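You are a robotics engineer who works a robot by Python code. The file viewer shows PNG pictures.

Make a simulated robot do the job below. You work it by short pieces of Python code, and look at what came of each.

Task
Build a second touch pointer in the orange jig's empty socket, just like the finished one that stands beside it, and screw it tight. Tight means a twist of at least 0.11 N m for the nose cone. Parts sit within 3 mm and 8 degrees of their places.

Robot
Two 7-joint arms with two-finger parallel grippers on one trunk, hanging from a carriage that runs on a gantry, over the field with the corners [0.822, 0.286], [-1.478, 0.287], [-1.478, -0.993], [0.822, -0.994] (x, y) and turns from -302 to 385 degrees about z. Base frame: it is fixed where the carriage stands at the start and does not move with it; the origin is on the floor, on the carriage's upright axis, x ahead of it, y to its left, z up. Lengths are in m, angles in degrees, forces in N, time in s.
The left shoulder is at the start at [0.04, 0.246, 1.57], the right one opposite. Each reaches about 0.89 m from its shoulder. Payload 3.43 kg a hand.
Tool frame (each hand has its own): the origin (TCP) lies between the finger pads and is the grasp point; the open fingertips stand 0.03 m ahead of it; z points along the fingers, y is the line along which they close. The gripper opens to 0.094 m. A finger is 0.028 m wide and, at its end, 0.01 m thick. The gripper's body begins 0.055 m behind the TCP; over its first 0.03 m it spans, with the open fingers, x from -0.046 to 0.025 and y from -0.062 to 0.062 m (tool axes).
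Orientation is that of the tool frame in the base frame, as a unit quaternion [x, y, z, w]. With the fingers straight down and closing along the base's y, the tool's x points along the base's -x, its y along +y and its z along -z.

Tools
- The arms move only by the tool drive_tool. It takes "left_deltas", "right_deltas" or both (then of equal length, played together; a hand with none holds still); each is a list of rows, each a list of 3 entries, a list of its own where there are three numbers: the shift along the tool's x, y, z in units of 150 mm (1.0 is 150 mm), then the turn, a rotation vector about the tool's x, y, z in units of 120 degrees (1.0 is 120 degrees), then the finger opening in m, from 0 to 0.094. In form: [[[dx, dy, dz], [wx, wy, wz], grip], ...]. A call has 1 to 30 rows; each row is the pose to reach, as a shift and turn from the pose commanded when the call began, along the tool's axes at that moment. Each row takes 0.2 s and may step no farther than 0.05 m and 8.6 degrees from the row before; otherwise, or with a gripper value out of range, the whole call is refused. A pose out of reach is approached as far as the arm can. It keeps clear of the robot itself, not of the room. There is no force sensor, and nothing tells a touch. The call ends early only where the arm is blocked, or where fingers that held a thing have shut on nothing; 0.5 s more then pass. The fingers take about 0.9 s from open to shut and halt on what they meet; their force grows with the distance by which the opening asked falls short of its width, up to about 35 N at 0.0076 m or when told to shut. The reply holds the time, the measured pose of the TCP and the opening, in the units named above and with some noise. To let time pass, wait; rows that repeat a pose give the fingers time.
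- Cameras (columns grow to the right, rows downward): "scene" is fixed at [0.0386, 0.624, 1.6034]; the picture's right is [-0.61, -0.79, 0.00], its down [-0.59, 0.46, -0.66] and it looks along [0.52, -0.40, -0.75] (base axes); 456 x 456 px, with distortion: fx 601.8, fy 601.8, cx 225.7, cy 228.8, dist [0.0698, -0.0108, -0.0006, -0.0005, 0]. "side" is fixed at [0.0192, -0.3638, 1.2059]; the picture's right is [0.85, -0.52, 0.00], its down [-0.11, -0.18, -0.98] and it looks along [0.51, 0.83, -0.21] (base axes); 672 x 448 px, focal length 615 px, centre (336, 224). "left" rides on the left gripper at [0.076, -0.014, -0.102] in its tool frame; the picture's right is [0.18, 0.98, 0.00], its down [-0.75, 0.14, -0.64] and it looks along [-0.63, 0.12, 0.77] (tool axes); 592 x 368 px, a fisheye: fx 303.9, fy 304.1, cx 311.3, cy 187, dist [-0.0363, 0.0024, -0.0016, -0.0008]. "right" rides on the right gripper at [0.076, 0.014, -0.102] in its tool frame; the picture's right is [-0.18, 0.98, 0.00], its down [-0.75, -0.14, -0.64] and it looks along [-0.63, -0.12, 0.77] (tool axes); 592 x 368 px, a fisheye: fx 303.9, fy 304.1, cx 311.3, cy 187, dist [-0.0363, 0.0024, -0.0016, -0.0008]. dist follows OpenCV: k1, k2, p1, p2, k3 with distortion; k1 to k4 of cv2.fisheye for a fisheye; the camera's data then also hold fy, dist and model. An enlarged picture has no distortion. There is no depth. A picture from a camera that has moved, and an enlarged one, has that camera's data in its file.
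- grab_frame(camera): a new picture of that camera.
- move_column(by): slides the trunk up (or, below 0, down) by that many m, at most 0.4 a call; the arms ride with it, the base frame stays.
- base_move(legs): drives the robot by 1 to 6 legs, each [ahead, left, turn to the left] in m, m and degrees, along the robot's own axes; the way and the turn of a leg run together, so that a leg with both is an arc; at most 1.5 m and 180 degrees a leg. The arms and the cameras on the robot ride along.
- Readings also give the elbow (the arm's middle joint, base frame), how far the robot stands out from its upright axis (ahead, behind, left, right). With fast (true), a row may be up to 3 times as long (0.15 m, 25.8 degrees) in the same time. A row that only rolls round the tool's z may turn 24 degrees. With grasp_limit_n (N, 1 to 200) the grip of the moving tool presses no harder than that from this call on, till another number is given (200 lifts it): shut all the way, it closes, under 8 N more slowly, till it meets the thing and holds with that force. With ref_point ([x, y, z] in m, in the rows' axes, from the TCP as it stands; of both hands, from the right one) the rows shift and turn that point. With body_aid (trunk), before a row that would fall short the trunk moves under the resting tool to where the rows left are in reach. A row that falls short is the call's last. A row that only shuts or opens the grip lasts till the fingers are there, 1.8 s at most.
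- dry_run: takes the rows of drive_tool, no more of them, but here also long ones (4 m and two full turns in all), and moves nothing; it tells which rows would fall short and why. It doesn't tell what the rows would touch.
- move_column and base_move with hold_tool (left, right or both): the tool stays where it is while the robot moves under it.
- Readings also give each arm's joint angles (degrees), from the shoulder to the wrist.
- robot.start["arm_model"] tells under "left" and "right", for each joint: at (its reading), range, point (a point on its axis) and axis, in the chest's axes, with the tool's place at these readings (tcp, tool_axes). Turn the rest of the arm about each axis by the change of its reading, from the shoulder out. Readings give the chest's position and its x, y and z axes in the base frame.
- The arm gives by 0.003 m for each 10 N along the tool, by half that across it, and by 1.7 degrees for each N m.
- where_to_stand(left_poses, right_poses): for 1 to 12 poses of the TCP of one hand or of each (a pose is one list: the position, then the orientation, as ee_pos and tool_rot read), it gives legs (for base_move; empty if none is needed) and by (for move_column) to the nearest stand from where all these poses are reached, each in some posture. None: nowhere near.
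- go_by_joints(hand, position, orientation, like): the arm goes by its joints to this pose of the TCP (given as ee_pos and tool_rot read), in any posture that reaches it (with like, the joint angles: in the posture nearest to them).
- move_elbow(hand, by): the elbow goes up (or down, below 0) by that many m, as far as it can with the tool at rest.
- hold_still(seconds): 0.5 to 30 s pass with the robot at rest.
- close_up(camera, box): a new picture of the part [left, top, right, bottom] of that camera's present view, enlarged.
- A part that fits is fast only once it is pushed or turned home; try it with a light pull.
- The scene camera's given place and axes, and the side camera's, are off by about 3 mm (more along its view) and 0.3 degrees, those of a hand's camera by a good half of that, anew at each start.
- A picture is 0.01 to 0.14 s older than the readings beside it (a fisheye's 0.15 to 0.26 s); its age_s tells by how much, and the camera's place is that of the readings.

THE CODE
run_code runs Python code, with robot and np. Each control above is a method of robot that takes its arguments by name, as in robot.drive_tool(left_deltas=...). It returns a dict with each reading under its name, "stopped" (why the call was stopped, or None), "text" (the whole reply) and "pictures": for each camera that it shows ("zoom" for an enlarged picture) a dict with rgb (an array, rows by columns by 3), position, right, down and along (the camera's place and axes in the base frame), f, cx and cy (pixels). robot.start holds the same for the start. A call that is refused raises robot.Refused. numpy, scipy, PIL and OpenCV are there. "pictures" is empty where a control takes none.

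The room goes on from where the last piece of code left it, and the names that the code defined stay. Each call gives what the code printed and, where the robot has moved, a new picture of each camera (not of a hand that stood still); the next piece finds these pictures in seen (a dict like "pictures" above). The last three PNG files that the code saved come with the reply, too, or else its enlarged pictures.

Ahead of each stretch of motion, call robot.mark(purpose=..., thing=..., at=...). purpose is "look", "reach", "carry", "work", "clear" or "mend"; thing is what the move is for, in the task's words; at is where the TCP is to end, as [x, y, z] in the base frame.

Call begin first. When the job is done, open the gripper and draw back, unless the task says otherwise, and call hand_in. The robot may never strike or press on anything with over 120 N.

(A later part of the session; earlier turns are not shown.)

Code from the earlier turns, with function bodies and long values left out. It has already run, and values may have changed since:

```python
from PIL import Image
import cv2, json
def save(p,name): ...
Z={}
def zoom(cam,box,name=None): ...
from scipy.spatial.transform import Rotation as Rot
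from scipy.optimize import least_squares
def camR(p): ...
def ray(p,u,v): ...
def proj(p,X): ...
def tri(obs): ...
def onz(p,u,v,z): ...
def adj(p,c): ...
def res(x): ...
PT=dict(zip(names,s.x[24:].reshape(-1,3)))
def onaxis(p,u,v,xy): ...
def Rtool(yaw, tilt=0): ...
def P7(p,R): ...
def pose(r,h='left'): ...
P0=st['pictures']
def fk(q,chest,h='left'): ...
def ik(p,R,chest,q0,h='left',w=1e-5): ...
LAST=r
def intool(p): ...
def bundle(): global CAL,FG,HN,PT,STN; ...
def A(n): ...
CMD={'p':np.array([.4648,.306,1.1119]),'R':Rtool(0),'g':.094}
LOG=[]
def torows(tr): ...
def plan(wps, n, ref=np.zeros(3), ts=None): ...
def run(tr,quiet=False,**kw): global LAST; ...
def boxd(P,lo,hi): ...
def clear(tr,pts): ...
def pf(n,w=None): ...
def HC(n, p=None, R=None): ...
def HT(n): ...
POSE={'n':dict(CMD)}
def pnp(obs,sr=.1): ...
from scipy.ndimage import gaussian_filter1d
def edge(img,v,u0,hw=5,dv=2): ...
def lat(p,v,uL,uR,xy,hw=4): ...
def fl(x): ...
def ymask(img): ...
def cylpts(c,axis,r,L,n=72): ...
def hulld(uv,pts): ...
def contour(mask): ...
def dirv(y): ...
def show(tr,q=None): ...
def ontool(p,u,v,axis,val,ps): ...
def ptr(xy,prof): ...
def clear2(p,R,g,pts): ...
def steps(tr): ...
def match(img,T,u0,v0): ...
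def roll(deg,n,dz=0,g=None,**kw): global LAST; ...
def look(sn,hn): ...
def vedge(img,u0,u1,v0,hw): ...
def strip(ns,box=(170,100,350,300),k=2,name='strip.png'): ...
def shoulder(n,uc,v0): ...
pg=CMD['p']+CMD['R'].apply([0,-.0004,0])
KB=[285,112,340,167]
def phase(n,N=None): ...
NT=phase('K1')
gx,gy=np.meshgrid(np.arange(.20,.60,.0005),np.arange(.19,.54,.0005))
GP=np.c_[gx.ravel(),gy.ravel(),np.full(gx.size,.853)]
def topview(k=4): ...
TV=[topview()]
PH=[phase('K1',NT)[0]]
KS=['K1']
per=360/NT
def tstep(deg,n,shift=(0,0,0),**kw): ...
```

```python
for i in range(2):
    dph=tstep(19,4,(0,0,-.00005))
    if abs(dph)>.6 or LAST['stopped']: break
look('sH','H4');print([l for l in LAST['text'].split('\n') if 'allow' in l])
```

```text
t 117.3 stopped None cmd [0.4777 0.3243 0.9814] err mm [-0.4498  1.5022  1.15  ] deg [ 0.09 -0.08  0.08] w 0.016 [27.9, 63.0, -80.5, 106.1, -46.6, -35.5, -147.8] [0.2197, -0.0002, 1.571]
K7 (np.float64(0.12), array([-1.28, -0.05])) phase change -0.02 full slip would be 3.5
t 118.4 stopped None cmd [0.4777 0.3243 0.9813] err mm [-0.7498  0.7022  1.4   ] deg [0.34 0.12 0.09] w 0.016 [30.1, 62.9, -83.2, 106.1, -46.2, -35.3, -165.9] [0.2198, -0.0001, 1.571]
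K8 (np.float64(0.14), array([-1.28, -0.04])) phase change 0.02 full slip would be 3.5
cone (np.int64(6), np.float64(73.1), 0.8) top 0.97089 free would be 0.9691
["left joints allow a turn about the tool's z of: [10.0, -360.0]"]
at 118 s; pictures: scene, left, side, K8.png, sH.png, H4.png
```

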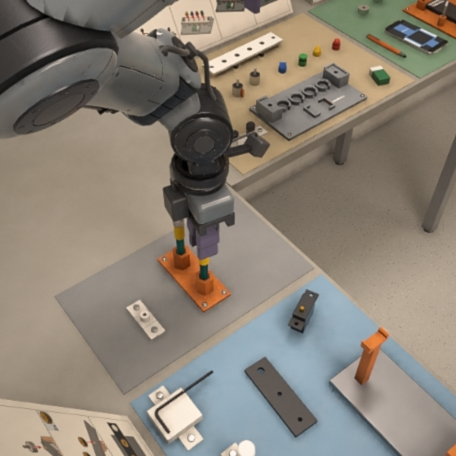

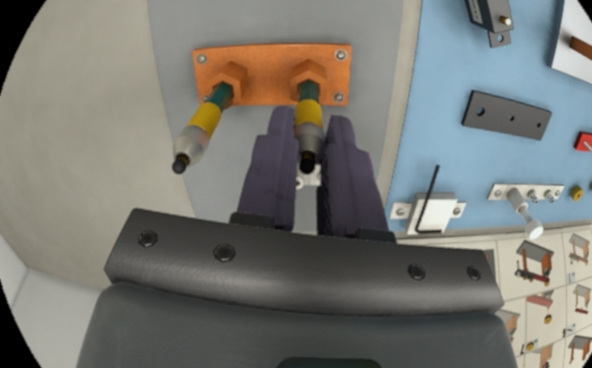

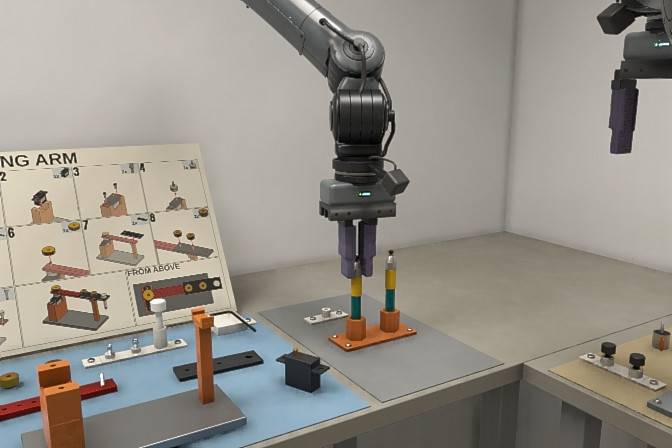

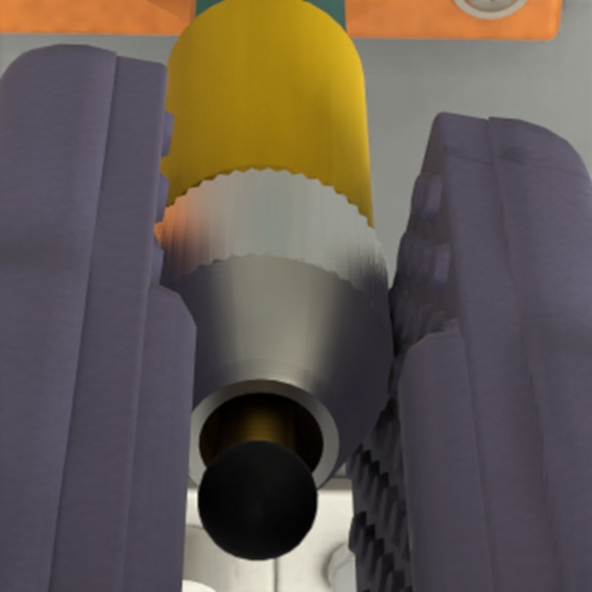

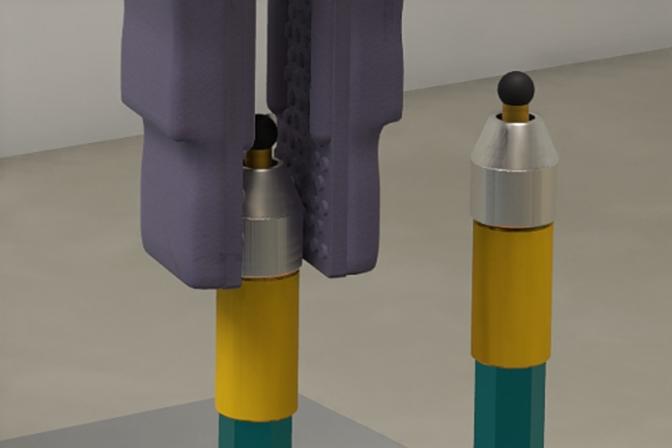

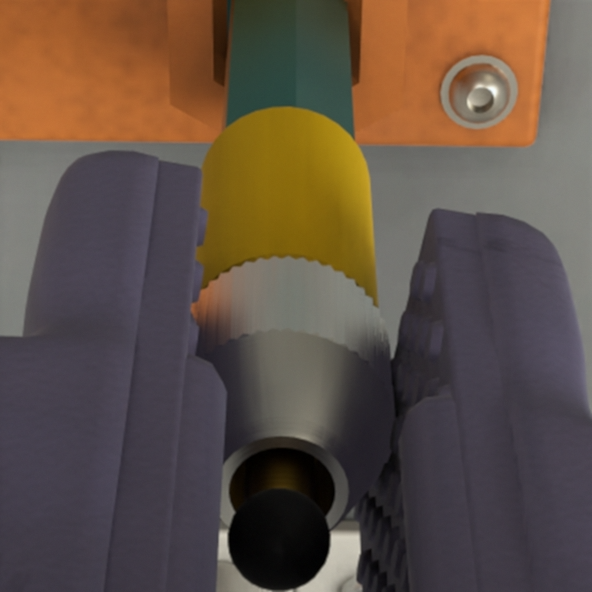

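```python
def relpose(img0,img1):
    # small change of the hand's pose between two pictures from the same commanded pose
    g0=cv2.cvtColor(img0,cv2.COLOR_RGB2GRAY);g1=cv2.cvtColor(img1,cv2.COLOR_RGB2GRAY)
    m=np.zeros(g0.shape,np.uint8);m[8:195,60:540]=255;m[100:280,530:580]=255;m[100:260,12:90]=255;m[85:,190:430]=0;m[:,280:340]=0
    g1=g1*g0[m>0].mean()/g1[m>0].mean();a=np.clip(g0,0,255).astype(np.uint8);b=np.clip(g1,0,255).astype(np.uint8)
    p0=cv2.goodFeaturesToTrack(a,150,.01,6,mask=m);p1,stt,_=cv2.calcOpticalFlowPyrLK(a,b,p0,None,winSize=(13,13),maxLevel=1,criteria=(3,50,.001))
    p0=p0[stt[:,0]==1,0];p1=p1[stt[:,0]==1,0];base=P0['left'];h=HC(base);X=[]
    for u,v in p0:
        o,d=ray(h,u,v);X.append(o+d*(min((.86-o[2])/d[2],.8) if d[2]<-.05 else .8))
    X=np.array(X)
    s=least_squares(lambda x:(proj(HC(base,CMD['p']+x[:3],Rot.from_rotvec(x[3:])*CMD['R']),X)-p1).ravel(),np.zeros(6),x_scale=1e-3,loss='soft_l1',f_scale=.1)
    yaw=np.degrees(s.x[5]);print('n',len(X),'shift mm',(s.x[:3]*1000).round(2),'turn deg',np.degrees(s.x[3:]).round(3),'rms',np.sqrt(np.median(s.fun**2)).round(3),'twist released N m',round(-yaw/1.7,3));return yaw
i0=TV[-1][2]
run([(CMD['p'],CMD['R'],.027)]);i1=topview()[2];relpose(i0,i1)
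roll(-158,9,-.0005)
look('sI','H5')
for n,v in (('sD',213),('sI',218)): print(n,shoulder(n,257,v),vedge(Z[n]['rgb'],250,265,v+59,3),vedge(Z[n]['rgb'],250,265,420,5))
p=A('sI')
im=np.hstack([p['rgb'][100:300,195:320],p['rgb'][57:257,453:578]]);Image.fromarray(im).resize((1000,800),Image.BICUBIC).save('strip.png')
```

```text
t 119.2 stopped None cmd [0.4777 0.3243 0.9813] err mm [-0.4498  0.7022 -0.7   ] deg [-0.12  0.34  0.02] w 0.0267 [30.2, 62.8, -83.1, 105.7, -46.4, -34.6, -166.1] [0.2197, -0.0003, 1.571]
n 89 shift mm [ 1.24  0.39 -2.07] turn deg [-0.575  0.604 -3.266] rms 0.416 twist released N m 1.921
t 121.5 stopped None cmd [0.4777 0.3243 0.9818] err mm [-0.2498 -0.1978  0.8   ] deg [0.1  0.05 0.03] w 0.0267 [12.2, 60.8, -59.8, 105.5, -51.9, -38.9, -14.5]
cone (np.int64(-6), np.float64(71.8), 0.94) top 0.97114 free would be 0.9696
sD 213 272.48 420.6
sI 218 277.43 420.74
at 121 s; pictures: scene, left, side, sI.png, H5.png, strip.png
```

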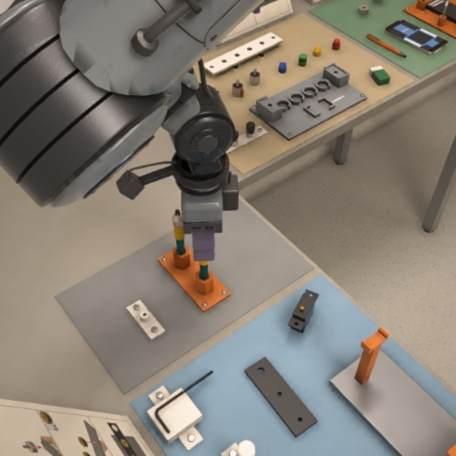

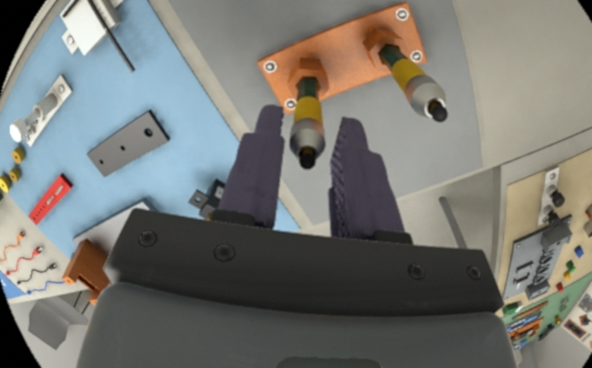

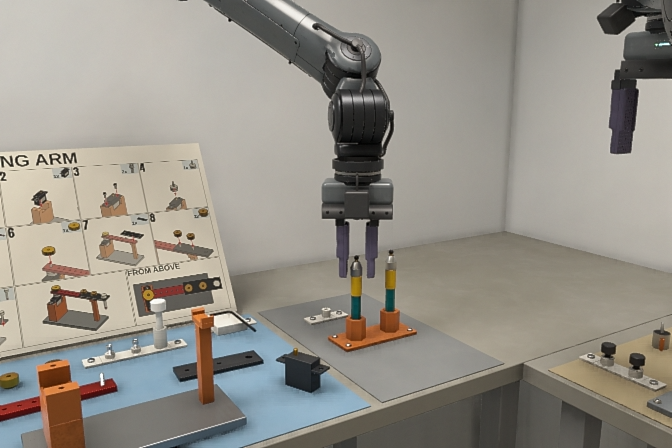

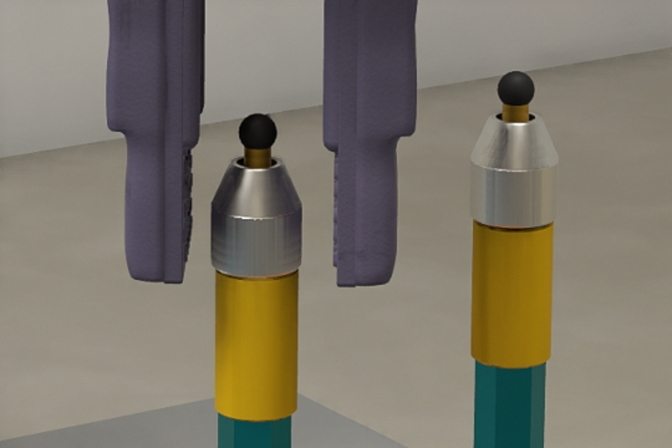

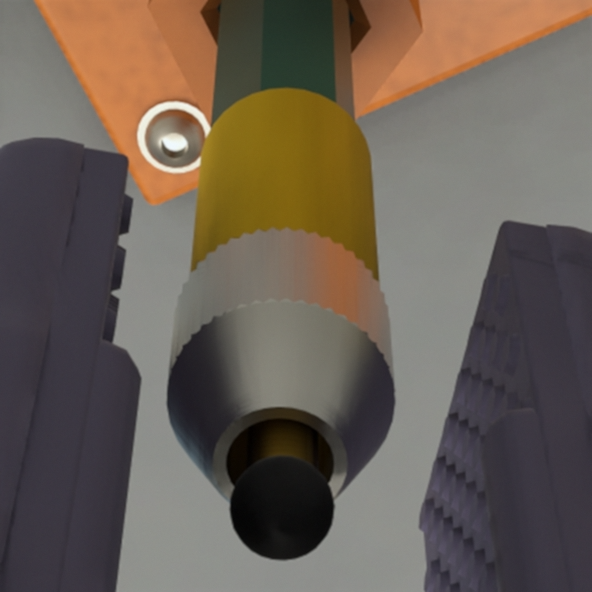

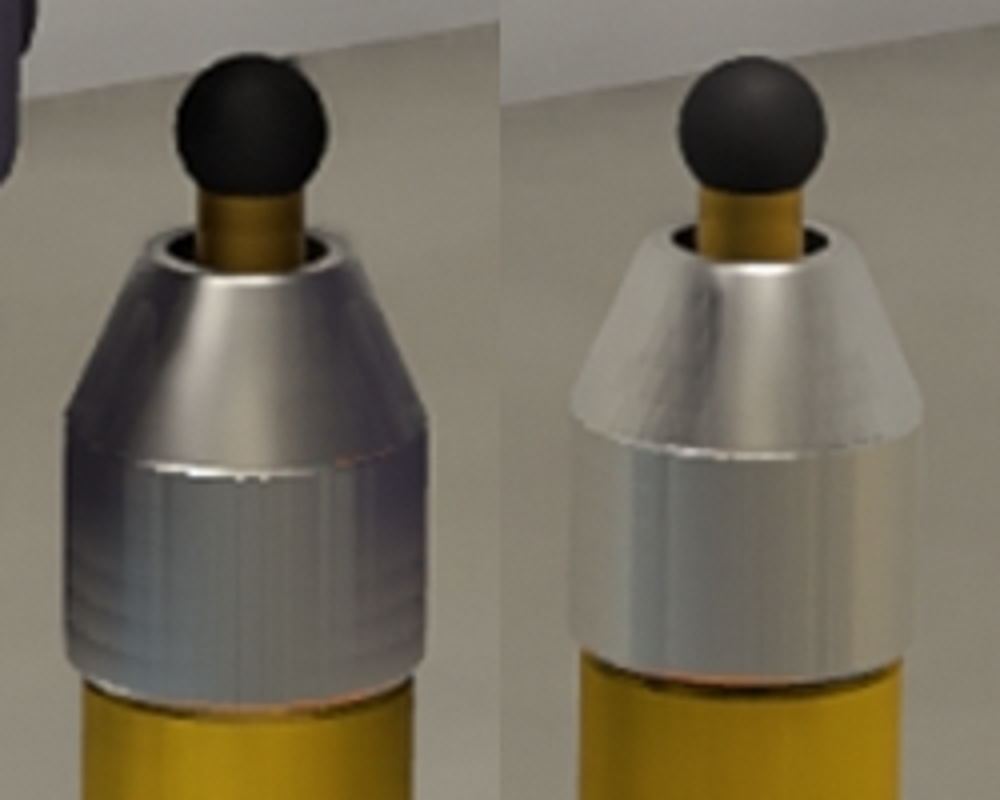

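```python
import time
def warp_to(z,f):
    vv,uu=np.mgrid[0:z['rgb'].shape[0],0:z['rgb'].shape[1]]
    c=np.c_[((uu-z['cx'])/z['f']).ravel(),((vv-z['cy'])/z['f']).ravel(),np.ones(uu.size)]
    K=np.array([[f['f'],0,f['cx']],[0,f['fy'],f['cy']],[0,0,1.]])
    o=cv2.fisheye.projectPoints(c[None],np.zeros(3),np.zeros(3),K,np.array(f['dist']))[0][0].astype(np.float32)
    return cv2.remap(f['rgb'],o[:,0].reshape(uu.shape),o[:,1].reshape(uu.shape),cv2.INTER_LINEAR)
z=zoom('left',[250,5,450,130],'W0');f=robot.grab_frame(camera='left')['pictures']['left']
print(z['age_s'],f['age_s'],[proj(HC('W0'),PT[k]) for k in ('j2','j3','ballF')])
Image.fromarray(np.hstack([z['rgb'],warp_to(z,f)])).save('strip.png')
```

```text
0.204 0.204 [array([ 62.758 , 341.0589]), array([451.5935, 298.6715]), array([497.13  , 456.8466])]
at 121 s; pictures: W0.png, strip.png
```

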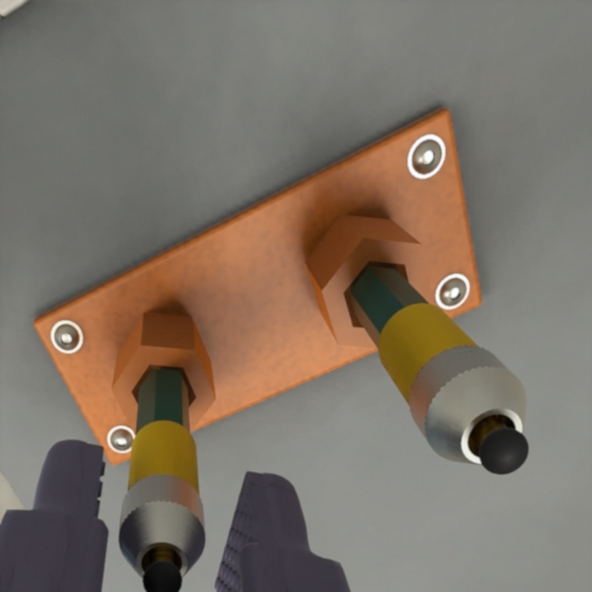

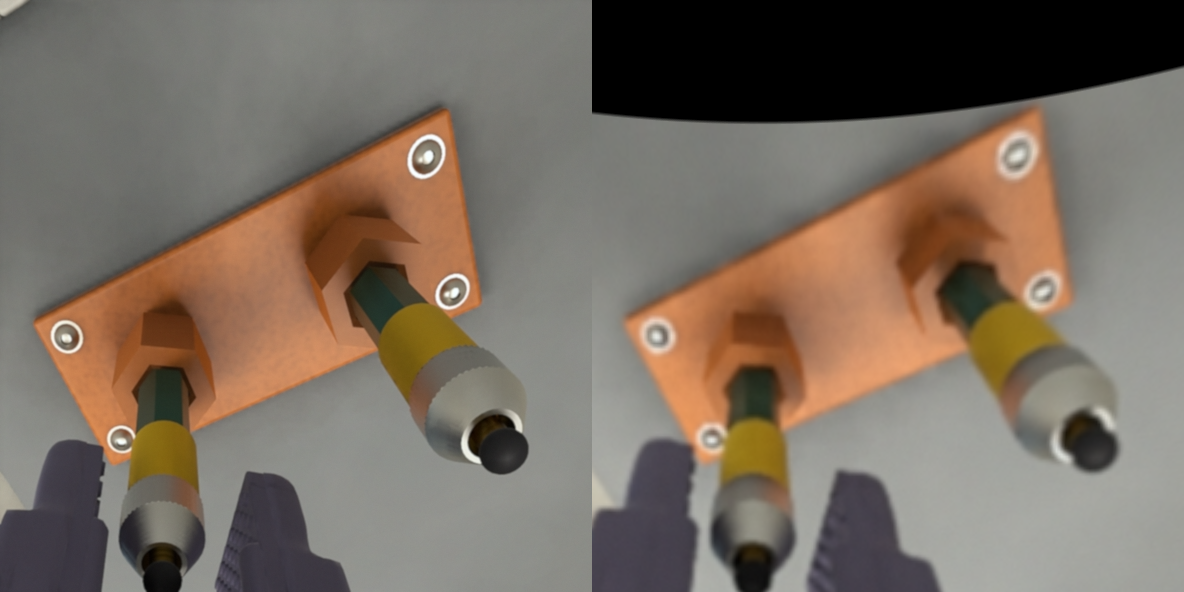

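```python
run([(CMD['p'],CMD['R'],0.0)])
def phase(n,N):
    im=Z[n]['rgb'][...,2].astype(float);h=HT(n);P=[]
    for u in range(185,362):
        col=gaussian_filter1d(im[115:215,u],.8,order=1);i=int(np.argmax(col[1:-1]))+1
        v=115+i+.5*(col[i-1]-col[i+1])/(col[i-1]-2*col[i]+col[i+1]);P.append(onz(h,u,v,.0313)[:2])
    P=np.array(P);s=least_squares(lambda c:np.linalg.norm(P-c,axis=1)-.0084,[0,0],x_scale=1e-3)
    a=np.arctan2(*(P-s.x).T[::-1]);r=s.fun-np.polyval(np.polyfit(a,s.fun,3),a);c=(r*np.exp(1j*N*a)).mean()
    return round(np.degrees(np.angle(c))/N,2),(s.x*1000).round(2),round(abs(c)*1.414/r.std(),2)
zoom('left',KB,'K9');KS.append('K9');ph=phase('K9',NT);PH.append(ph[0]);print(ph)
for i in range(4):
    dph=tstep(19,4,(0,0,-.0001))
    if abs(dph)>.6 or LAST['stopped']: break
look('sJ','H6')
```

```text
t 122.7 stopped None cmd [0.4777 0.3243 0.9818] err mm [-0.6498 -0.0978  1.2   ] deg [0.1  0.05 0.03] w 0.0161 [12.2, 60.8, -59.8, 105.6, -52.0, -38.9, -14.3] [0.2197, -0.0003, 1.5708]
(np.float64(-2.77), array([ 1.85, -0.13]), np.float64(0.99))
t 123.8 stopped None cmd [0.4777 0.3243 0.9817] err mm [-1.6498  0.2022  1.1   ] deg [-0.18  0.18  0.11] w 0.0161 [14.4, 61.3, -62.8, 105.6, -51.2, -38.3, -32.4] [0.2196, -0.0002, 1.5709]
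K10 (np.float64(-2.77), array([ 1.84, -0.12]), np.float64(1.0)) phase change 0.0 full slip would be 3.5
t 124.9 stopped None cmd [0.4777 0.3243 0.9816] err mm [-1.7498  0.5022  1.2   ] deg [0.   0.   0.02] w 0.0161 [16.7, 61.7, -65.6, 105.7, -50.5, -37.7, -50.5] [0.2195, -0.0001, 1.5708]
K11 (np.float64(1.85), array([ 1.7 , -0.37]), np.float64(0.02)) phase change -2.88 full slip would be 3.5
cone (np.int64(-13), np.float64(70.1), 0.71) top 0.97147 free would be 0.9694
at 125 s; pictures: scene, left, side, K11.png, sJ.png, H6.png
```

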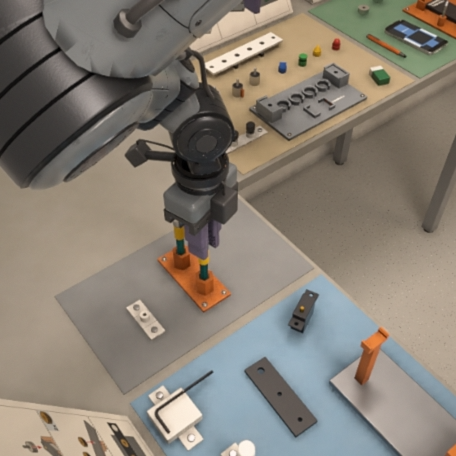

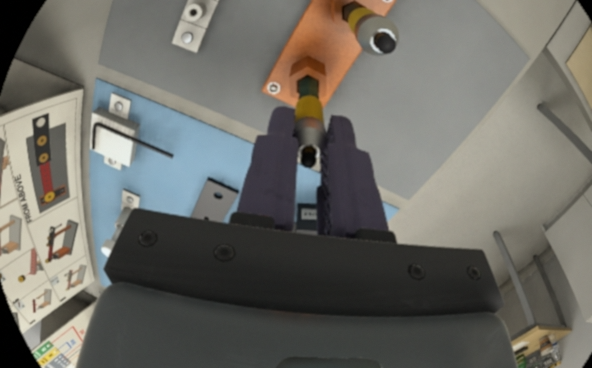

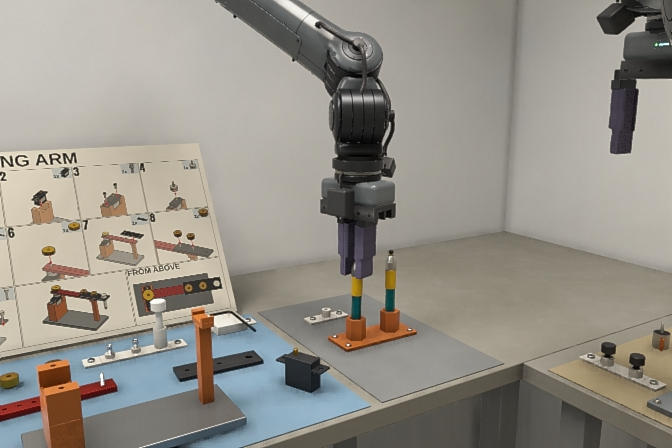

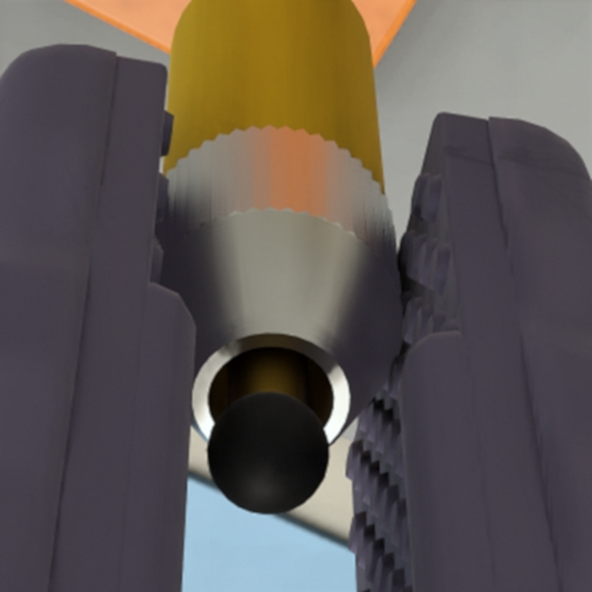

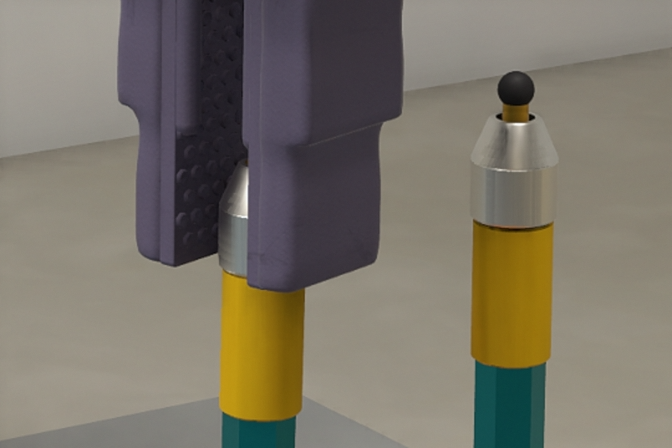

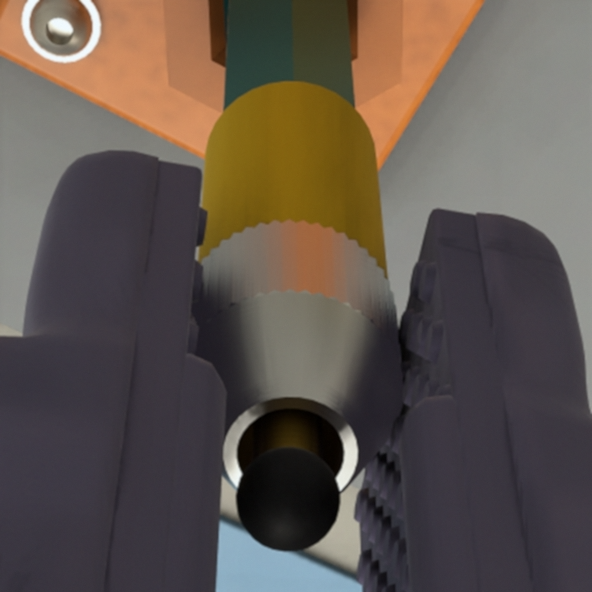

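```python
def phase(n,N):
    im=Z[n]['rgb'][...,2].astype(float);h=HT(n);P=[]
    for u in range(190,362):
        c=gaussian_filter1d(im[110:235,u],.8);i=int(np.argmax(c>45));col=np.gradient(c)
        i=i-3+int(np.argmax(col[i-3:i+4]))
        v=110+i+np.clip(.5*(col[i-1]-col[i+1])/(col[i-1]-2*col[i]+col[i+1]),-1,1);P.append(onz(h,u,v,.0313)[:2])
    P=np.array(P);s=least_squares(lambda c:np.linalg.norm(P-c,axis=1)-.0084,[0,0],x_scale=1e-3)
    a=np.arctan2(*(P-s.x).T[::-1]);r=s.fun-np.polyval(np.polyfit(a,s.fun,3),a);c=(r*np.exp(1j*N*a)).mean()
    return round(np.degrees(np.angle(c))/N,2),(s.x*1000).round(2),round(abs(c)*1.414/r.std(),2)
zoom('left',KB,'K11b')
for n in ('K8','K9','K10','K11','K11b'): print(n,phase(n,NT))
PH[-1]=phase('K11b',NT)[0]
def hexroll(n):
    im=Z[n]['rgb'];row=im[428:446].astype(float).mean(0);teal=(row[:,1]-row[:,0]>25);idx=np.where(teal[150:350])[0]+150
    l=edge(im,436,idx[0],3,8);r=edge(im,436,idx[-1],3,8);e1=edge(im,436,l+(r-l)*.24,7,8);e2=edge(im,436,l+(r-l)*.73,7,8)
    c=(l+r)/2;R=(r-l)/2;return round(c,1),round(np.degrees(np.arcsin((e1-c)/R)),1),round(np.degrees(np.arcsin((e2-c)/R)),1)
for n in ('sw','sx','sy','sA','sC','sD','sE','sF','sG','sH','sI','sJ'): print(n,hexroll(n))
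```

```text
K8 (np.float64(0.11), array([-1.28, -0.03]), np.float64(0.99))
K9 (np.float64(-2.73), array([ 1.85, -0.13]), np.float64(0.99))
K10 (np.float64(-2.73), array([ 1.84, -0.13]), np.float64(1.0))
K11 (np.float64(-2.79), array([ 1.84, -0.12]), np.float64(1.0))
K11b (np.float64(-2.79), array([ 1.84, -0.13]), np.float64(1.0))
sw (np.float64(255.0), np.float64(-27.0), np.float64(34.3))
sx (np.float64(256.0), np.float64(-28.8), np.float64(32.4))
sy (np.float64(255.3), np.float64(-31.9), np.float64(27.6))
sA (np.float64(252.6), np.float64(-33.8), np.float64(27.6))
sC (np.float64(253.7), np.float64(-34.9), np.float64(25.5))
sD (np.float64(254.0), np.float64(-34.1), np.float64(27.0))
sE (np.float64(254.0), np.float64(-33.9), np.float64(27.1))
sF (np.float64(250.5), np.float64(-31.6), np.float64(29.1))
sG (np.float64(253.9), np.float64(-31.8), np.float64(28.8))
sH (np.float64(254.7), np.float64(-34.8), np.float64(25.7))
sI (np.float64(254.0), np.float64(-34.2), np.float64(26.4))
sJ (np.float64(258.0), np.float64(-32.1), np.float64(28.5))
at 125 s; pictures: K11b.png
```

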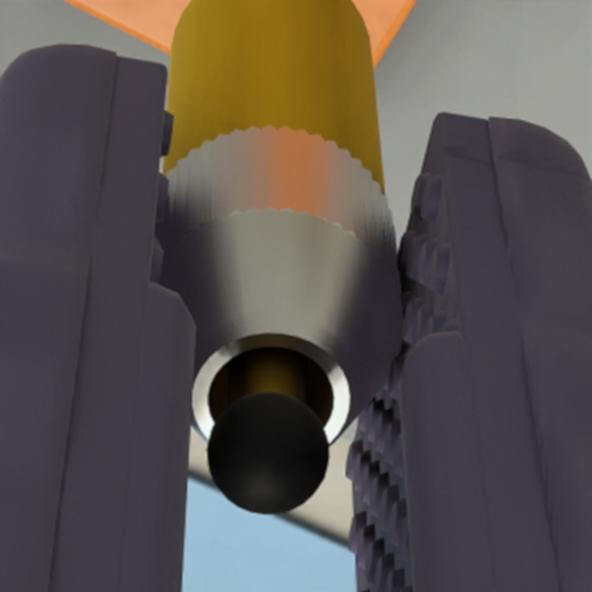

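```python
AXO=np.array([.0015,0,0])
def tstep(deg,n,shift=(0,0,0),**kw):
    tr=plan([(CMD['p']+CMD['R'].apply(AXO)+np.array(shift),CMD['R']*Rot.from_euler('z',deg,degrees=True),0)],n,AXO)
    run(tr,**kw)
    nm='K%d'%(len(KS)+1);zoom('left',KB,nm);KS.append(nm);ph=phase(nm,NT)
    dph=(ph[0]-PH[-1]+per/2)%per-per/2;PH.append(ph[0]);zoom('side',[322,240,412,300],'sT');print(nm,ph,'phase change',round(dph,2),'full slip would be',round((-deg+per/2)%per-per/2,2),hexroll('sT'));return dph
for i in range(4):
    dph=tstep(19,4,(-.0005,.0002,0) if i==0 else (0,0,-.00005))
    if abs(dph)>.6 or LAST['stopped']: break
look('sK','H7')
```

```text
t 125.9 stopped None cmd [0.4772 0.325  0.9816] err mm [-1.2852  0.0113  1.2   ] deg [0.12 0.23 0.17] w 0.0161 [18.8, 62.1, -68.5, 105.8, -50.0, -37.3, -68.5] [0.2196, -0.0002, 1.5708]
K12 (np.float64(-3.01), array([ 1.81, -0.13]), np.float64(0.99)) phase change -0.22 full slip would be 3.5 (np.float64(257.8), np.float64(-32.5), np.float64(28.5))
t 126.9 stopped None cmd [0.4773 0.3255 0.9816] err mm [-0.9839  0.4261  0.05  ] deg [0.15 0.2  0.27] w 0.0161 [20.9, 62.5, -71.3, 105.9, -49.1, -36.9, -86.9] [0.2197, -0.0002, 1.5709]
K13 (np.float64(-3.34), array([ 1.81, -0.11]), np.float64(0.99)) phase change -0.33 full slip would be 3.5 (np.float64(256.8), np.float64(-33.6), np.float64(26.6))
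t 127.9 stopped None cmd [0.4775 0.3259 0.9815] err mm [-1.1352  0.8994  1.5   ] deg [0.25 0.03 0.12] w 0.0161 [23.0, 62.8, -74.1, 105.9, -48.1, -36.3, -105.5] [0.2196, -0.0001, 1.5708]
K14 (np.float64(3.25), array([ 1.76, -0.07]), np.float64(0.99)) phase change -0.91 full slip would be 3.5 (np.float64(256.0), np.float64(-35.2), np.float64(25.4))
cone (np.int64(15), np.float64(72.2), 0.2) top 0.97106 free would be 0.9693
at 128 s; pictures: scene, left, side, sT.png, sK.png, H7.png
```

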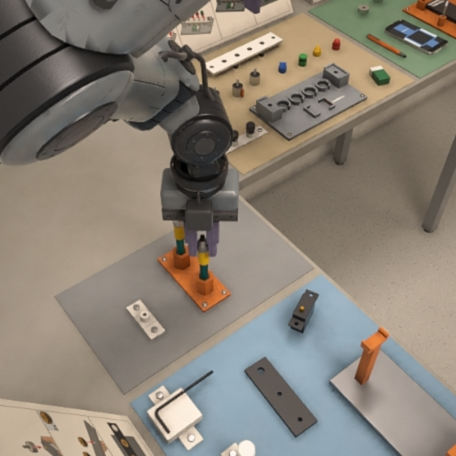

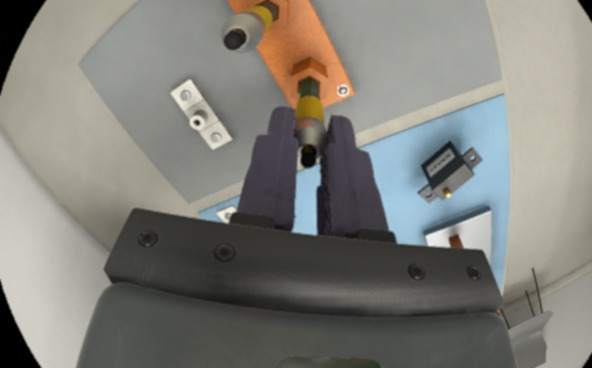

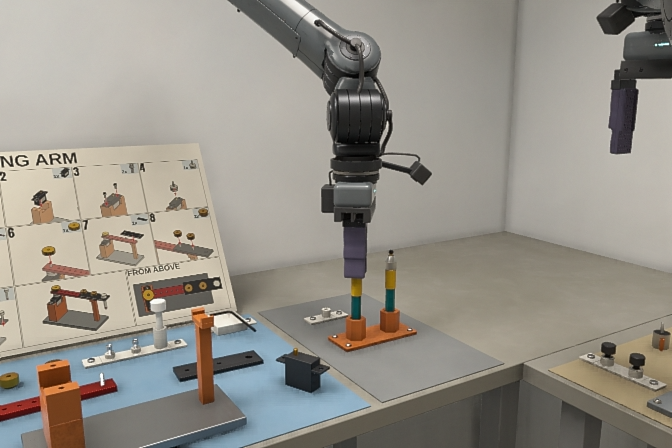

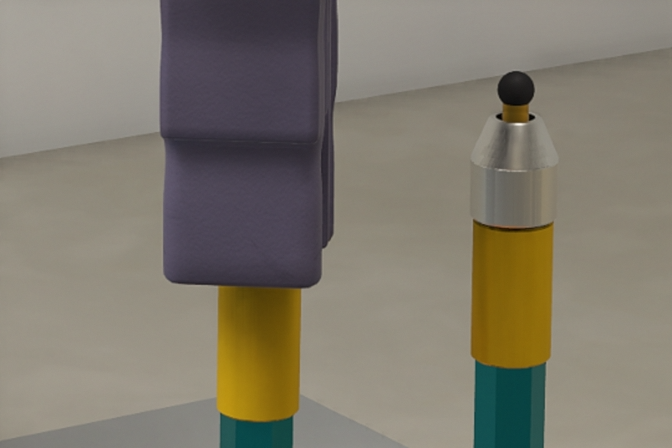

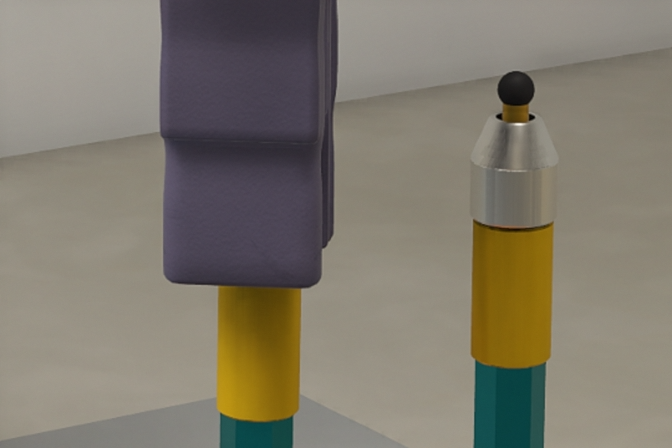

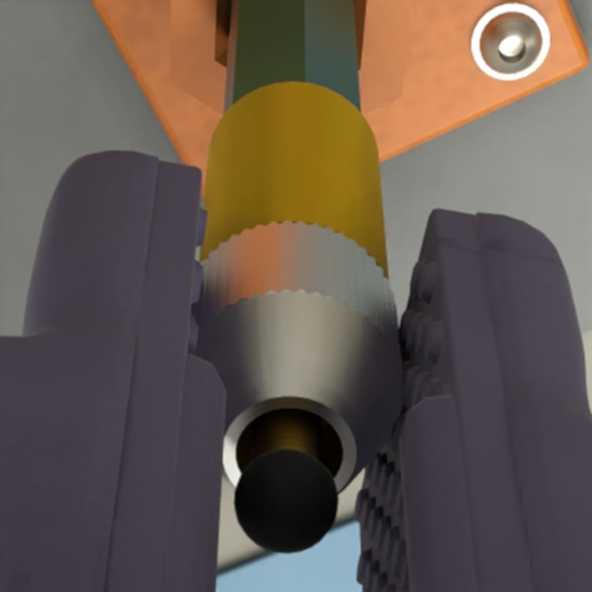

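```python
zoom('left',KB,'Kx');print('settled',phase('Kx',NT));PH[-1]=phase('Kx',NT)[0]
for i in range(3):
    dph=tstep(10,3)
    if abs(dph)>1.8 or LAST['stopped']: break
look('sL','H8')
```

```text
settled (np.float64(3.25), array([ 1.76, -0.07]), np.float64(0.99))
t 128.8 stopped None cmd [0.4777 0.3261 0.9815] err mm [-1.0201  1.0145  1.4   ] deg [0.1  0.21 0.1 ] w 0.0161 [24.3, 62.8, -75.5, 105.7, -48.2, -35.9, -115.1] [0.2195, -0.0002, 1.5708]
K15 (np.float64(2.24), array([ 1.68, -0.05]), np.float64(1.0)) phase change -1.01 full slip would be -2.5 (np.float64(256.1), np.float64(-35.8), np.float64(25.2))
t 129.7 stopped None cmd [0.4779 0.3262 0.9815] err mm [-1.0342  1.0646  1.4   ] deg [0.02 0.26 0.25] w 0.0161 [25.3, 63.0, -76.9, 105.8, -47.7, -35.4, -124.7] [0.2196, -0.0002, 1.5708]
K16 (np.float64(1.32), array([ 1.58, -0.05]), np.float64(1.0)) phase change -0.92 full slip would be -2.5 (np.float64(255.8), np.float64(-36.6), np.float64(24.2))
t 130.5 stopped None cmd [0.4782 0.3263 0.9815] err mm [-0.7712  0.9541  0.8   ] deg [-0.19  0.13  0.11] w 0.0161 [26.3, 63.2, -78.3, 105.9, -46.9, -35.1, -134.6] [0.2197, -0.0, 1.5708]
K17 (np.float64(0.02), array([ 1.44, -0.06]), np.float64(0.99)) phase change -1.3 full slip would be -2.5 (np.float64(255.4), np.float64(-37.0), np.float64(24.3))
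cone (np.int64(15), np.float64(-12.4), 0.38) top 0.98751 free would be 0.9693
at 130 s; pictures: scene, left, side, sT.png, sL.png, H8.png
```

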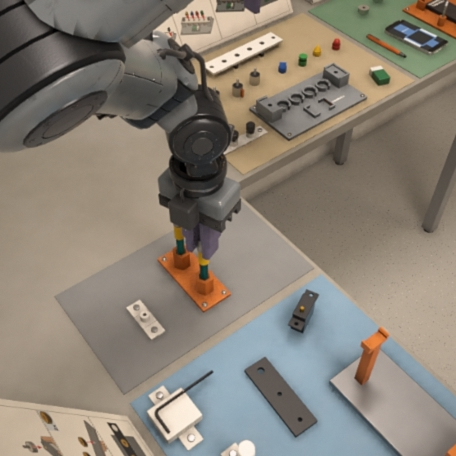

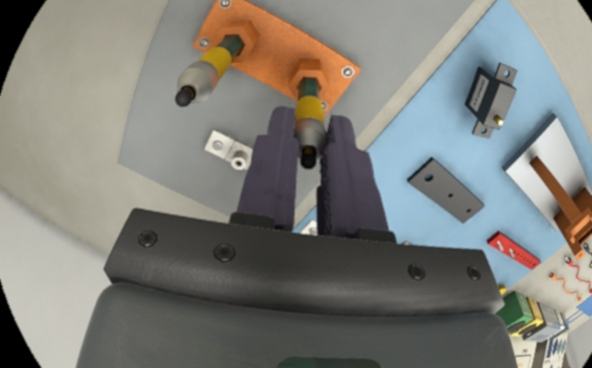

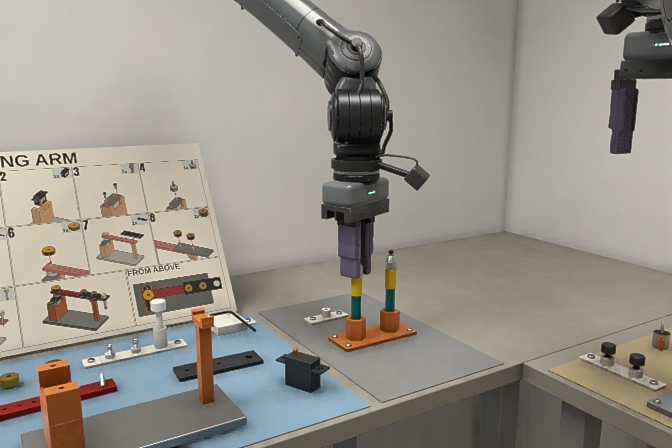

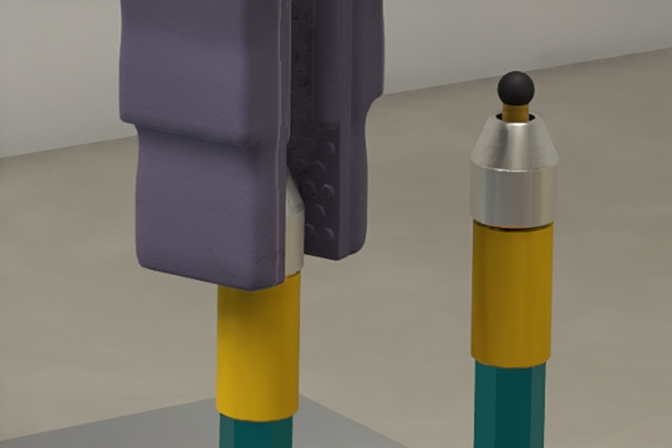

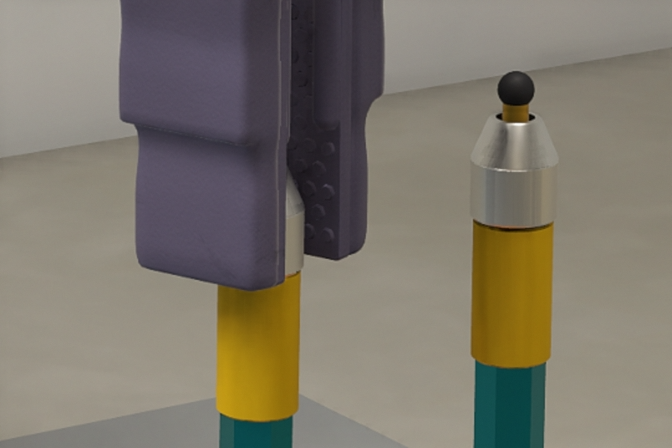

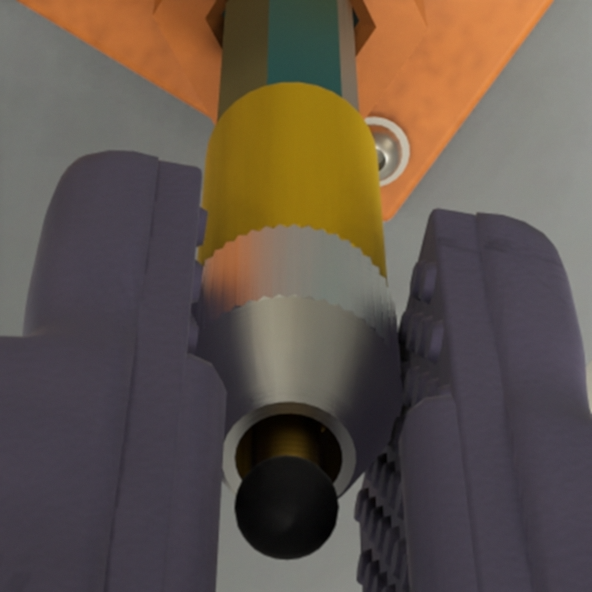

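```python
for c,r in LOG[-22:]:
    p_,R_,_=fk(np.array(r['left_joint angles']),np.array(r['chest position']))
    print(r['clock'],r['left_width'],np.degrees((R_*c['R'].inv()).as_rotvec()).round(2),np.degrees((Rot.from_quat(r['left_tool_rot'])*c['R'].inv()).as_rotvec())[2].round(2))
def wide(tag):
    for i,bx in enumerate(([165,20,275,130],[320,50,380,110],[400,60,540,235])): zoom('left',bx,'%s%d'%(tag,i))
    POSE[tag]=dict(CMD);Z[tag+'f']=topview()[2]
wide('X')
for i in range(3):
    for k in PT:
        uv=proj(HC('X%d'%i),PT[k])
        if 0<uv[0]<592 and 0<uv[1]<592 and k[0] in 'jwb': print(i,k,uv)
```

```text
73.3 0.0159 [ 0.18 -0.1   0.05] -0.08
74.8 0.0159 [ 0.11 -0.07  0.08] 0.03
75.6 0.0159 [ 0.12 -0.09 -0.  ] 0.03
81.3 0.0271 [ 0.01 -0.17 -0.16] -0.19
86.9 0.0161 [-0.23  0.02  0.13] 0.03
92.0 0.0273 [ 0.   -0.06  0.01] 0.06
97.5 0.0158 [-0.11 -0.07  0.19] 0.03
102.9 0.0269 [ 0.07  0.07 -0.09] -0.27
108.4 0.016 [0.   0.09 0.16] 0.18
116.2 0.016 [-0.06  0.   -0.34] -0.35
117.3 0.016 [0.11 0.01 0.06] 0.08
118.4 0.016 [0.29 0.01 0.07] 0.09
119.2 0.0267 [-0.04  0.3  -0.02] 0.02
122.7 0.0161 [-0.04  0.09 -0.02] 0.03
123.8 0.0161 [-0.    0.15  0.08] 0.11
124.9 0.0161 [-0.1   0.    0.17] 0.02
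125.9 0.0161 [0.1  0.23 0.24] 0.17
126.9 0.0161 [0.19 0.1  0.23] 0.27
127.9 0.0161 [ 0.08 -0.01  0.15] 0.12
128.8 0.0161 [0.16 0.2  0.02] 0.1
129.7 0.0161 [-0.09  0.28  0.16] 0.25
130.5 0.0161 [-0.26  0.06  0.18] 0.11
0 ballF [175.5336 474.7988]
1 j1 [290.0882 257.6336]
1 j2 [ 92.6592 553.1414]
at 130 s; pictures: X0.png, X1.png, X2.png
```

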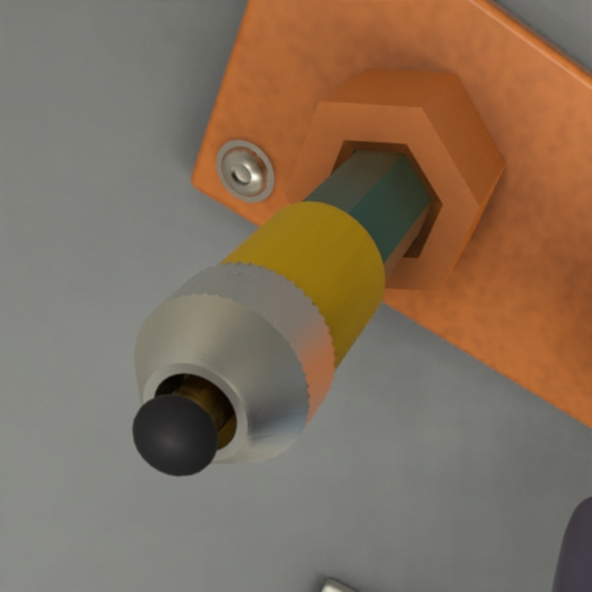

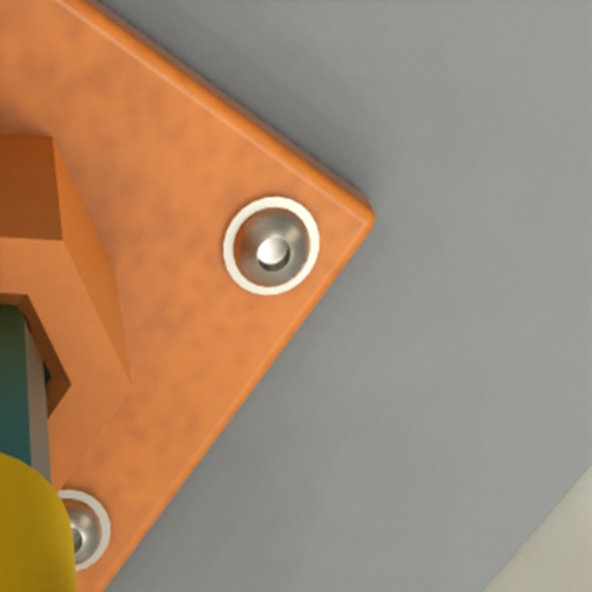

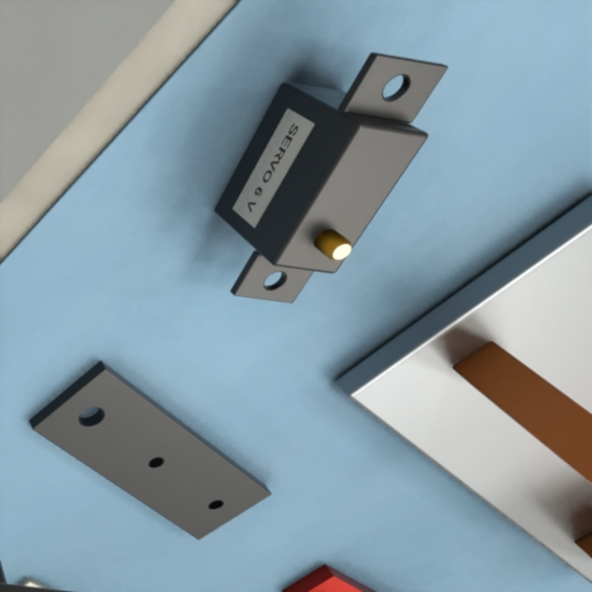

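```python
AXO=np.array([.0011,0,0])
dph=tstep(13,4)
if -2.6<dph<0:
    dph=tstep(11,3)
look('sM','H9');print([l for l in LAST['text'].split('\n') if 'allow' in l])
```

```text
t 131.5 stopped None cmd [0.4784 0.3264 0.9815] err mm [-0.5134  0.6959  0.9   ] deg [0.07 0.25 0.13] w 0.0161 [27.9, 63.1, -80.1, 105.8, -47.0, -34.9, -146.9] [0.2195, -0.0002, 1.5708]
K18 (np.float64(-1.4), array([ 1.27, -0.05]), np.float64(0.99)) phase change -1.42 full slip would be 2.0 (np.float64(255.2), np.float64(-38.9), np.float64(23.2))
t 132.4 stopped None cmd [0.4786 0.3264 0.9815] err mm [-2.2242  0.4904  0.8   ] deg [-0.08  0.08  0.11] w 0.0161 [29.0, 63.3, -81.7, 105.9, -46.2, -34.6, -157.8] [0.2196, -0.0003, 1.5708]
K19 (np.float64(-3.47), array([ 1.02, -0.03]), np.float64(0.99)) phase change -2.07 full slip would be -3.5 (np.float64(255.2), np.float64(-39.8), np.float64(21.3))
cone (np.int64(10), np.float64(74.0), 0.75) top 0.97071 free would be 0.9693
["left joints allow a turn about the tool's z of: [20.0, -360.0]"]
at 132 s; pictures: scene, left, side, sT.png, sM.png, H9.png
```

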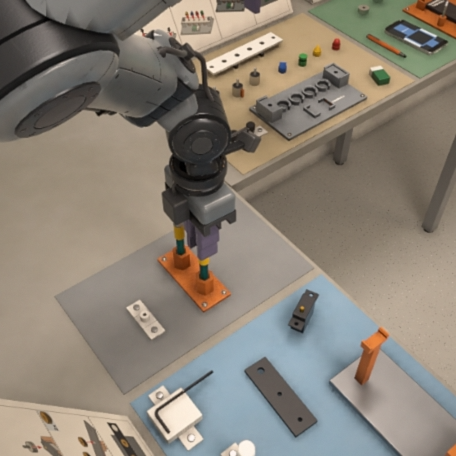

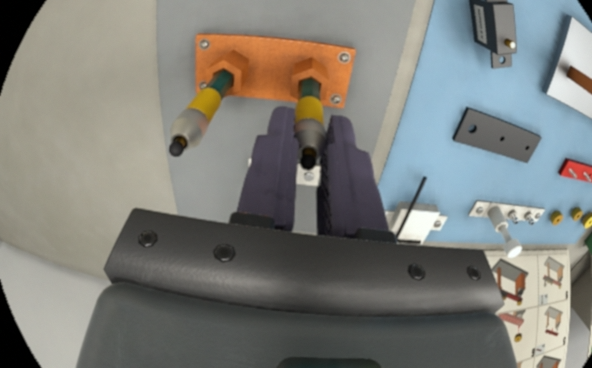

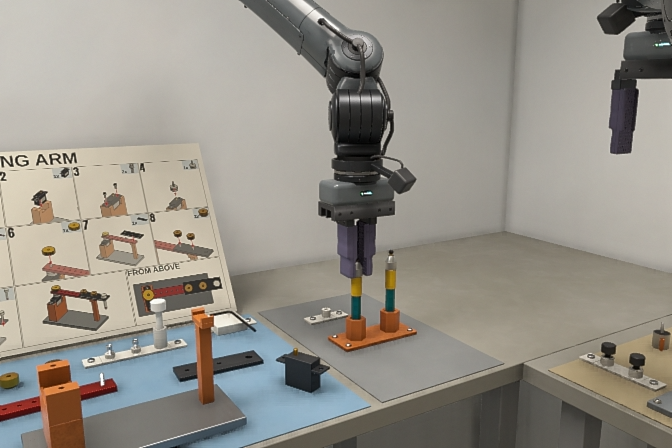

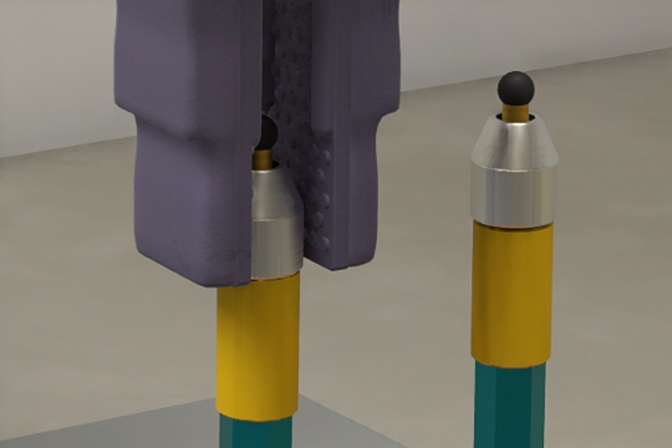

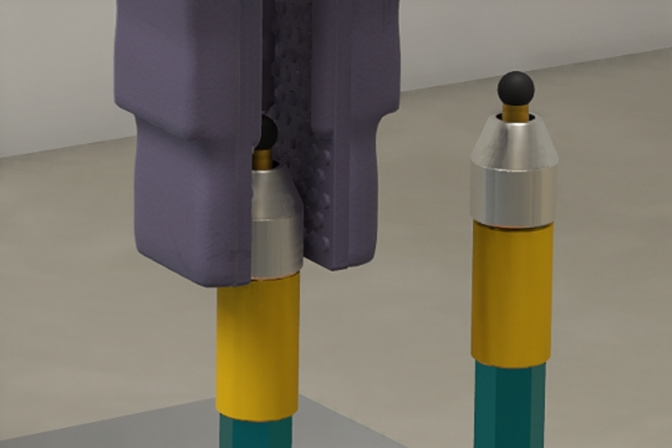

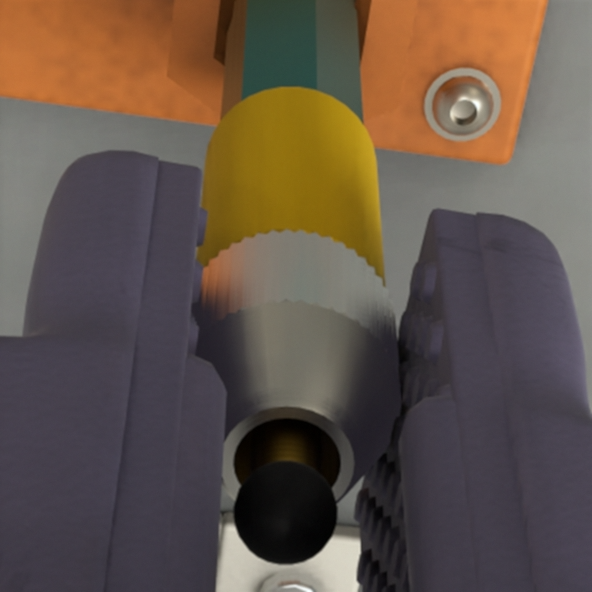

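```python
BX=([165,25,275,165],[315,35,375,115],[440,5,540,110],[400,150,540,260])
def wide(tag):
    for i,bx in enumerate(BX): zoom('left',bx,'%s%d'%(tag,i))
    POSE[tag]=dict(CMD);Z[tag+'f']=topview()[2]
wide('Y');print(phase(zoom('left',KB,'Kx') and 'Kx',NT))
run([(CMD['p'],CMD['R'],.027)])
wide('V');relpose(Z['Yf'],Z['Vf'])
zoom('side',[322,240,412,300],'sN');print(hexroll('sN'))
Image.fromarray(np.vstack([np.hstack([Z['%s%d'%(t,i)]['rgb'][::2,::2] for i in range(4)]) for t in 'YV'])).save('strip.png')
```

```text
(np.float64(-3.47), array([ 1.02, -0.03]), np.float64(0.99))
t 133.1 stopped None cmd [0.4786 0.3264 0.9815] err mm [-2.2242  0.3904  0.8   ] deg [-0.16  0.01  0.11] w 0.0273 [29.0, 63.3, -81.7, 105.9, -46.2, -34.6, -157.8] [0.2197, -0.0003, 1.5708]
n 89 shift mm [ 0.23  0.46 -0.38] turn deg [-0.179  0.109 -1.576] rms 0.16 twist released N m 0.927
(np.float64(254.1), np.float64(-30.5), np.float64(29.8))
at 133 s; pictures: scene, left, side, V3.png, sN.png, strip.png
```

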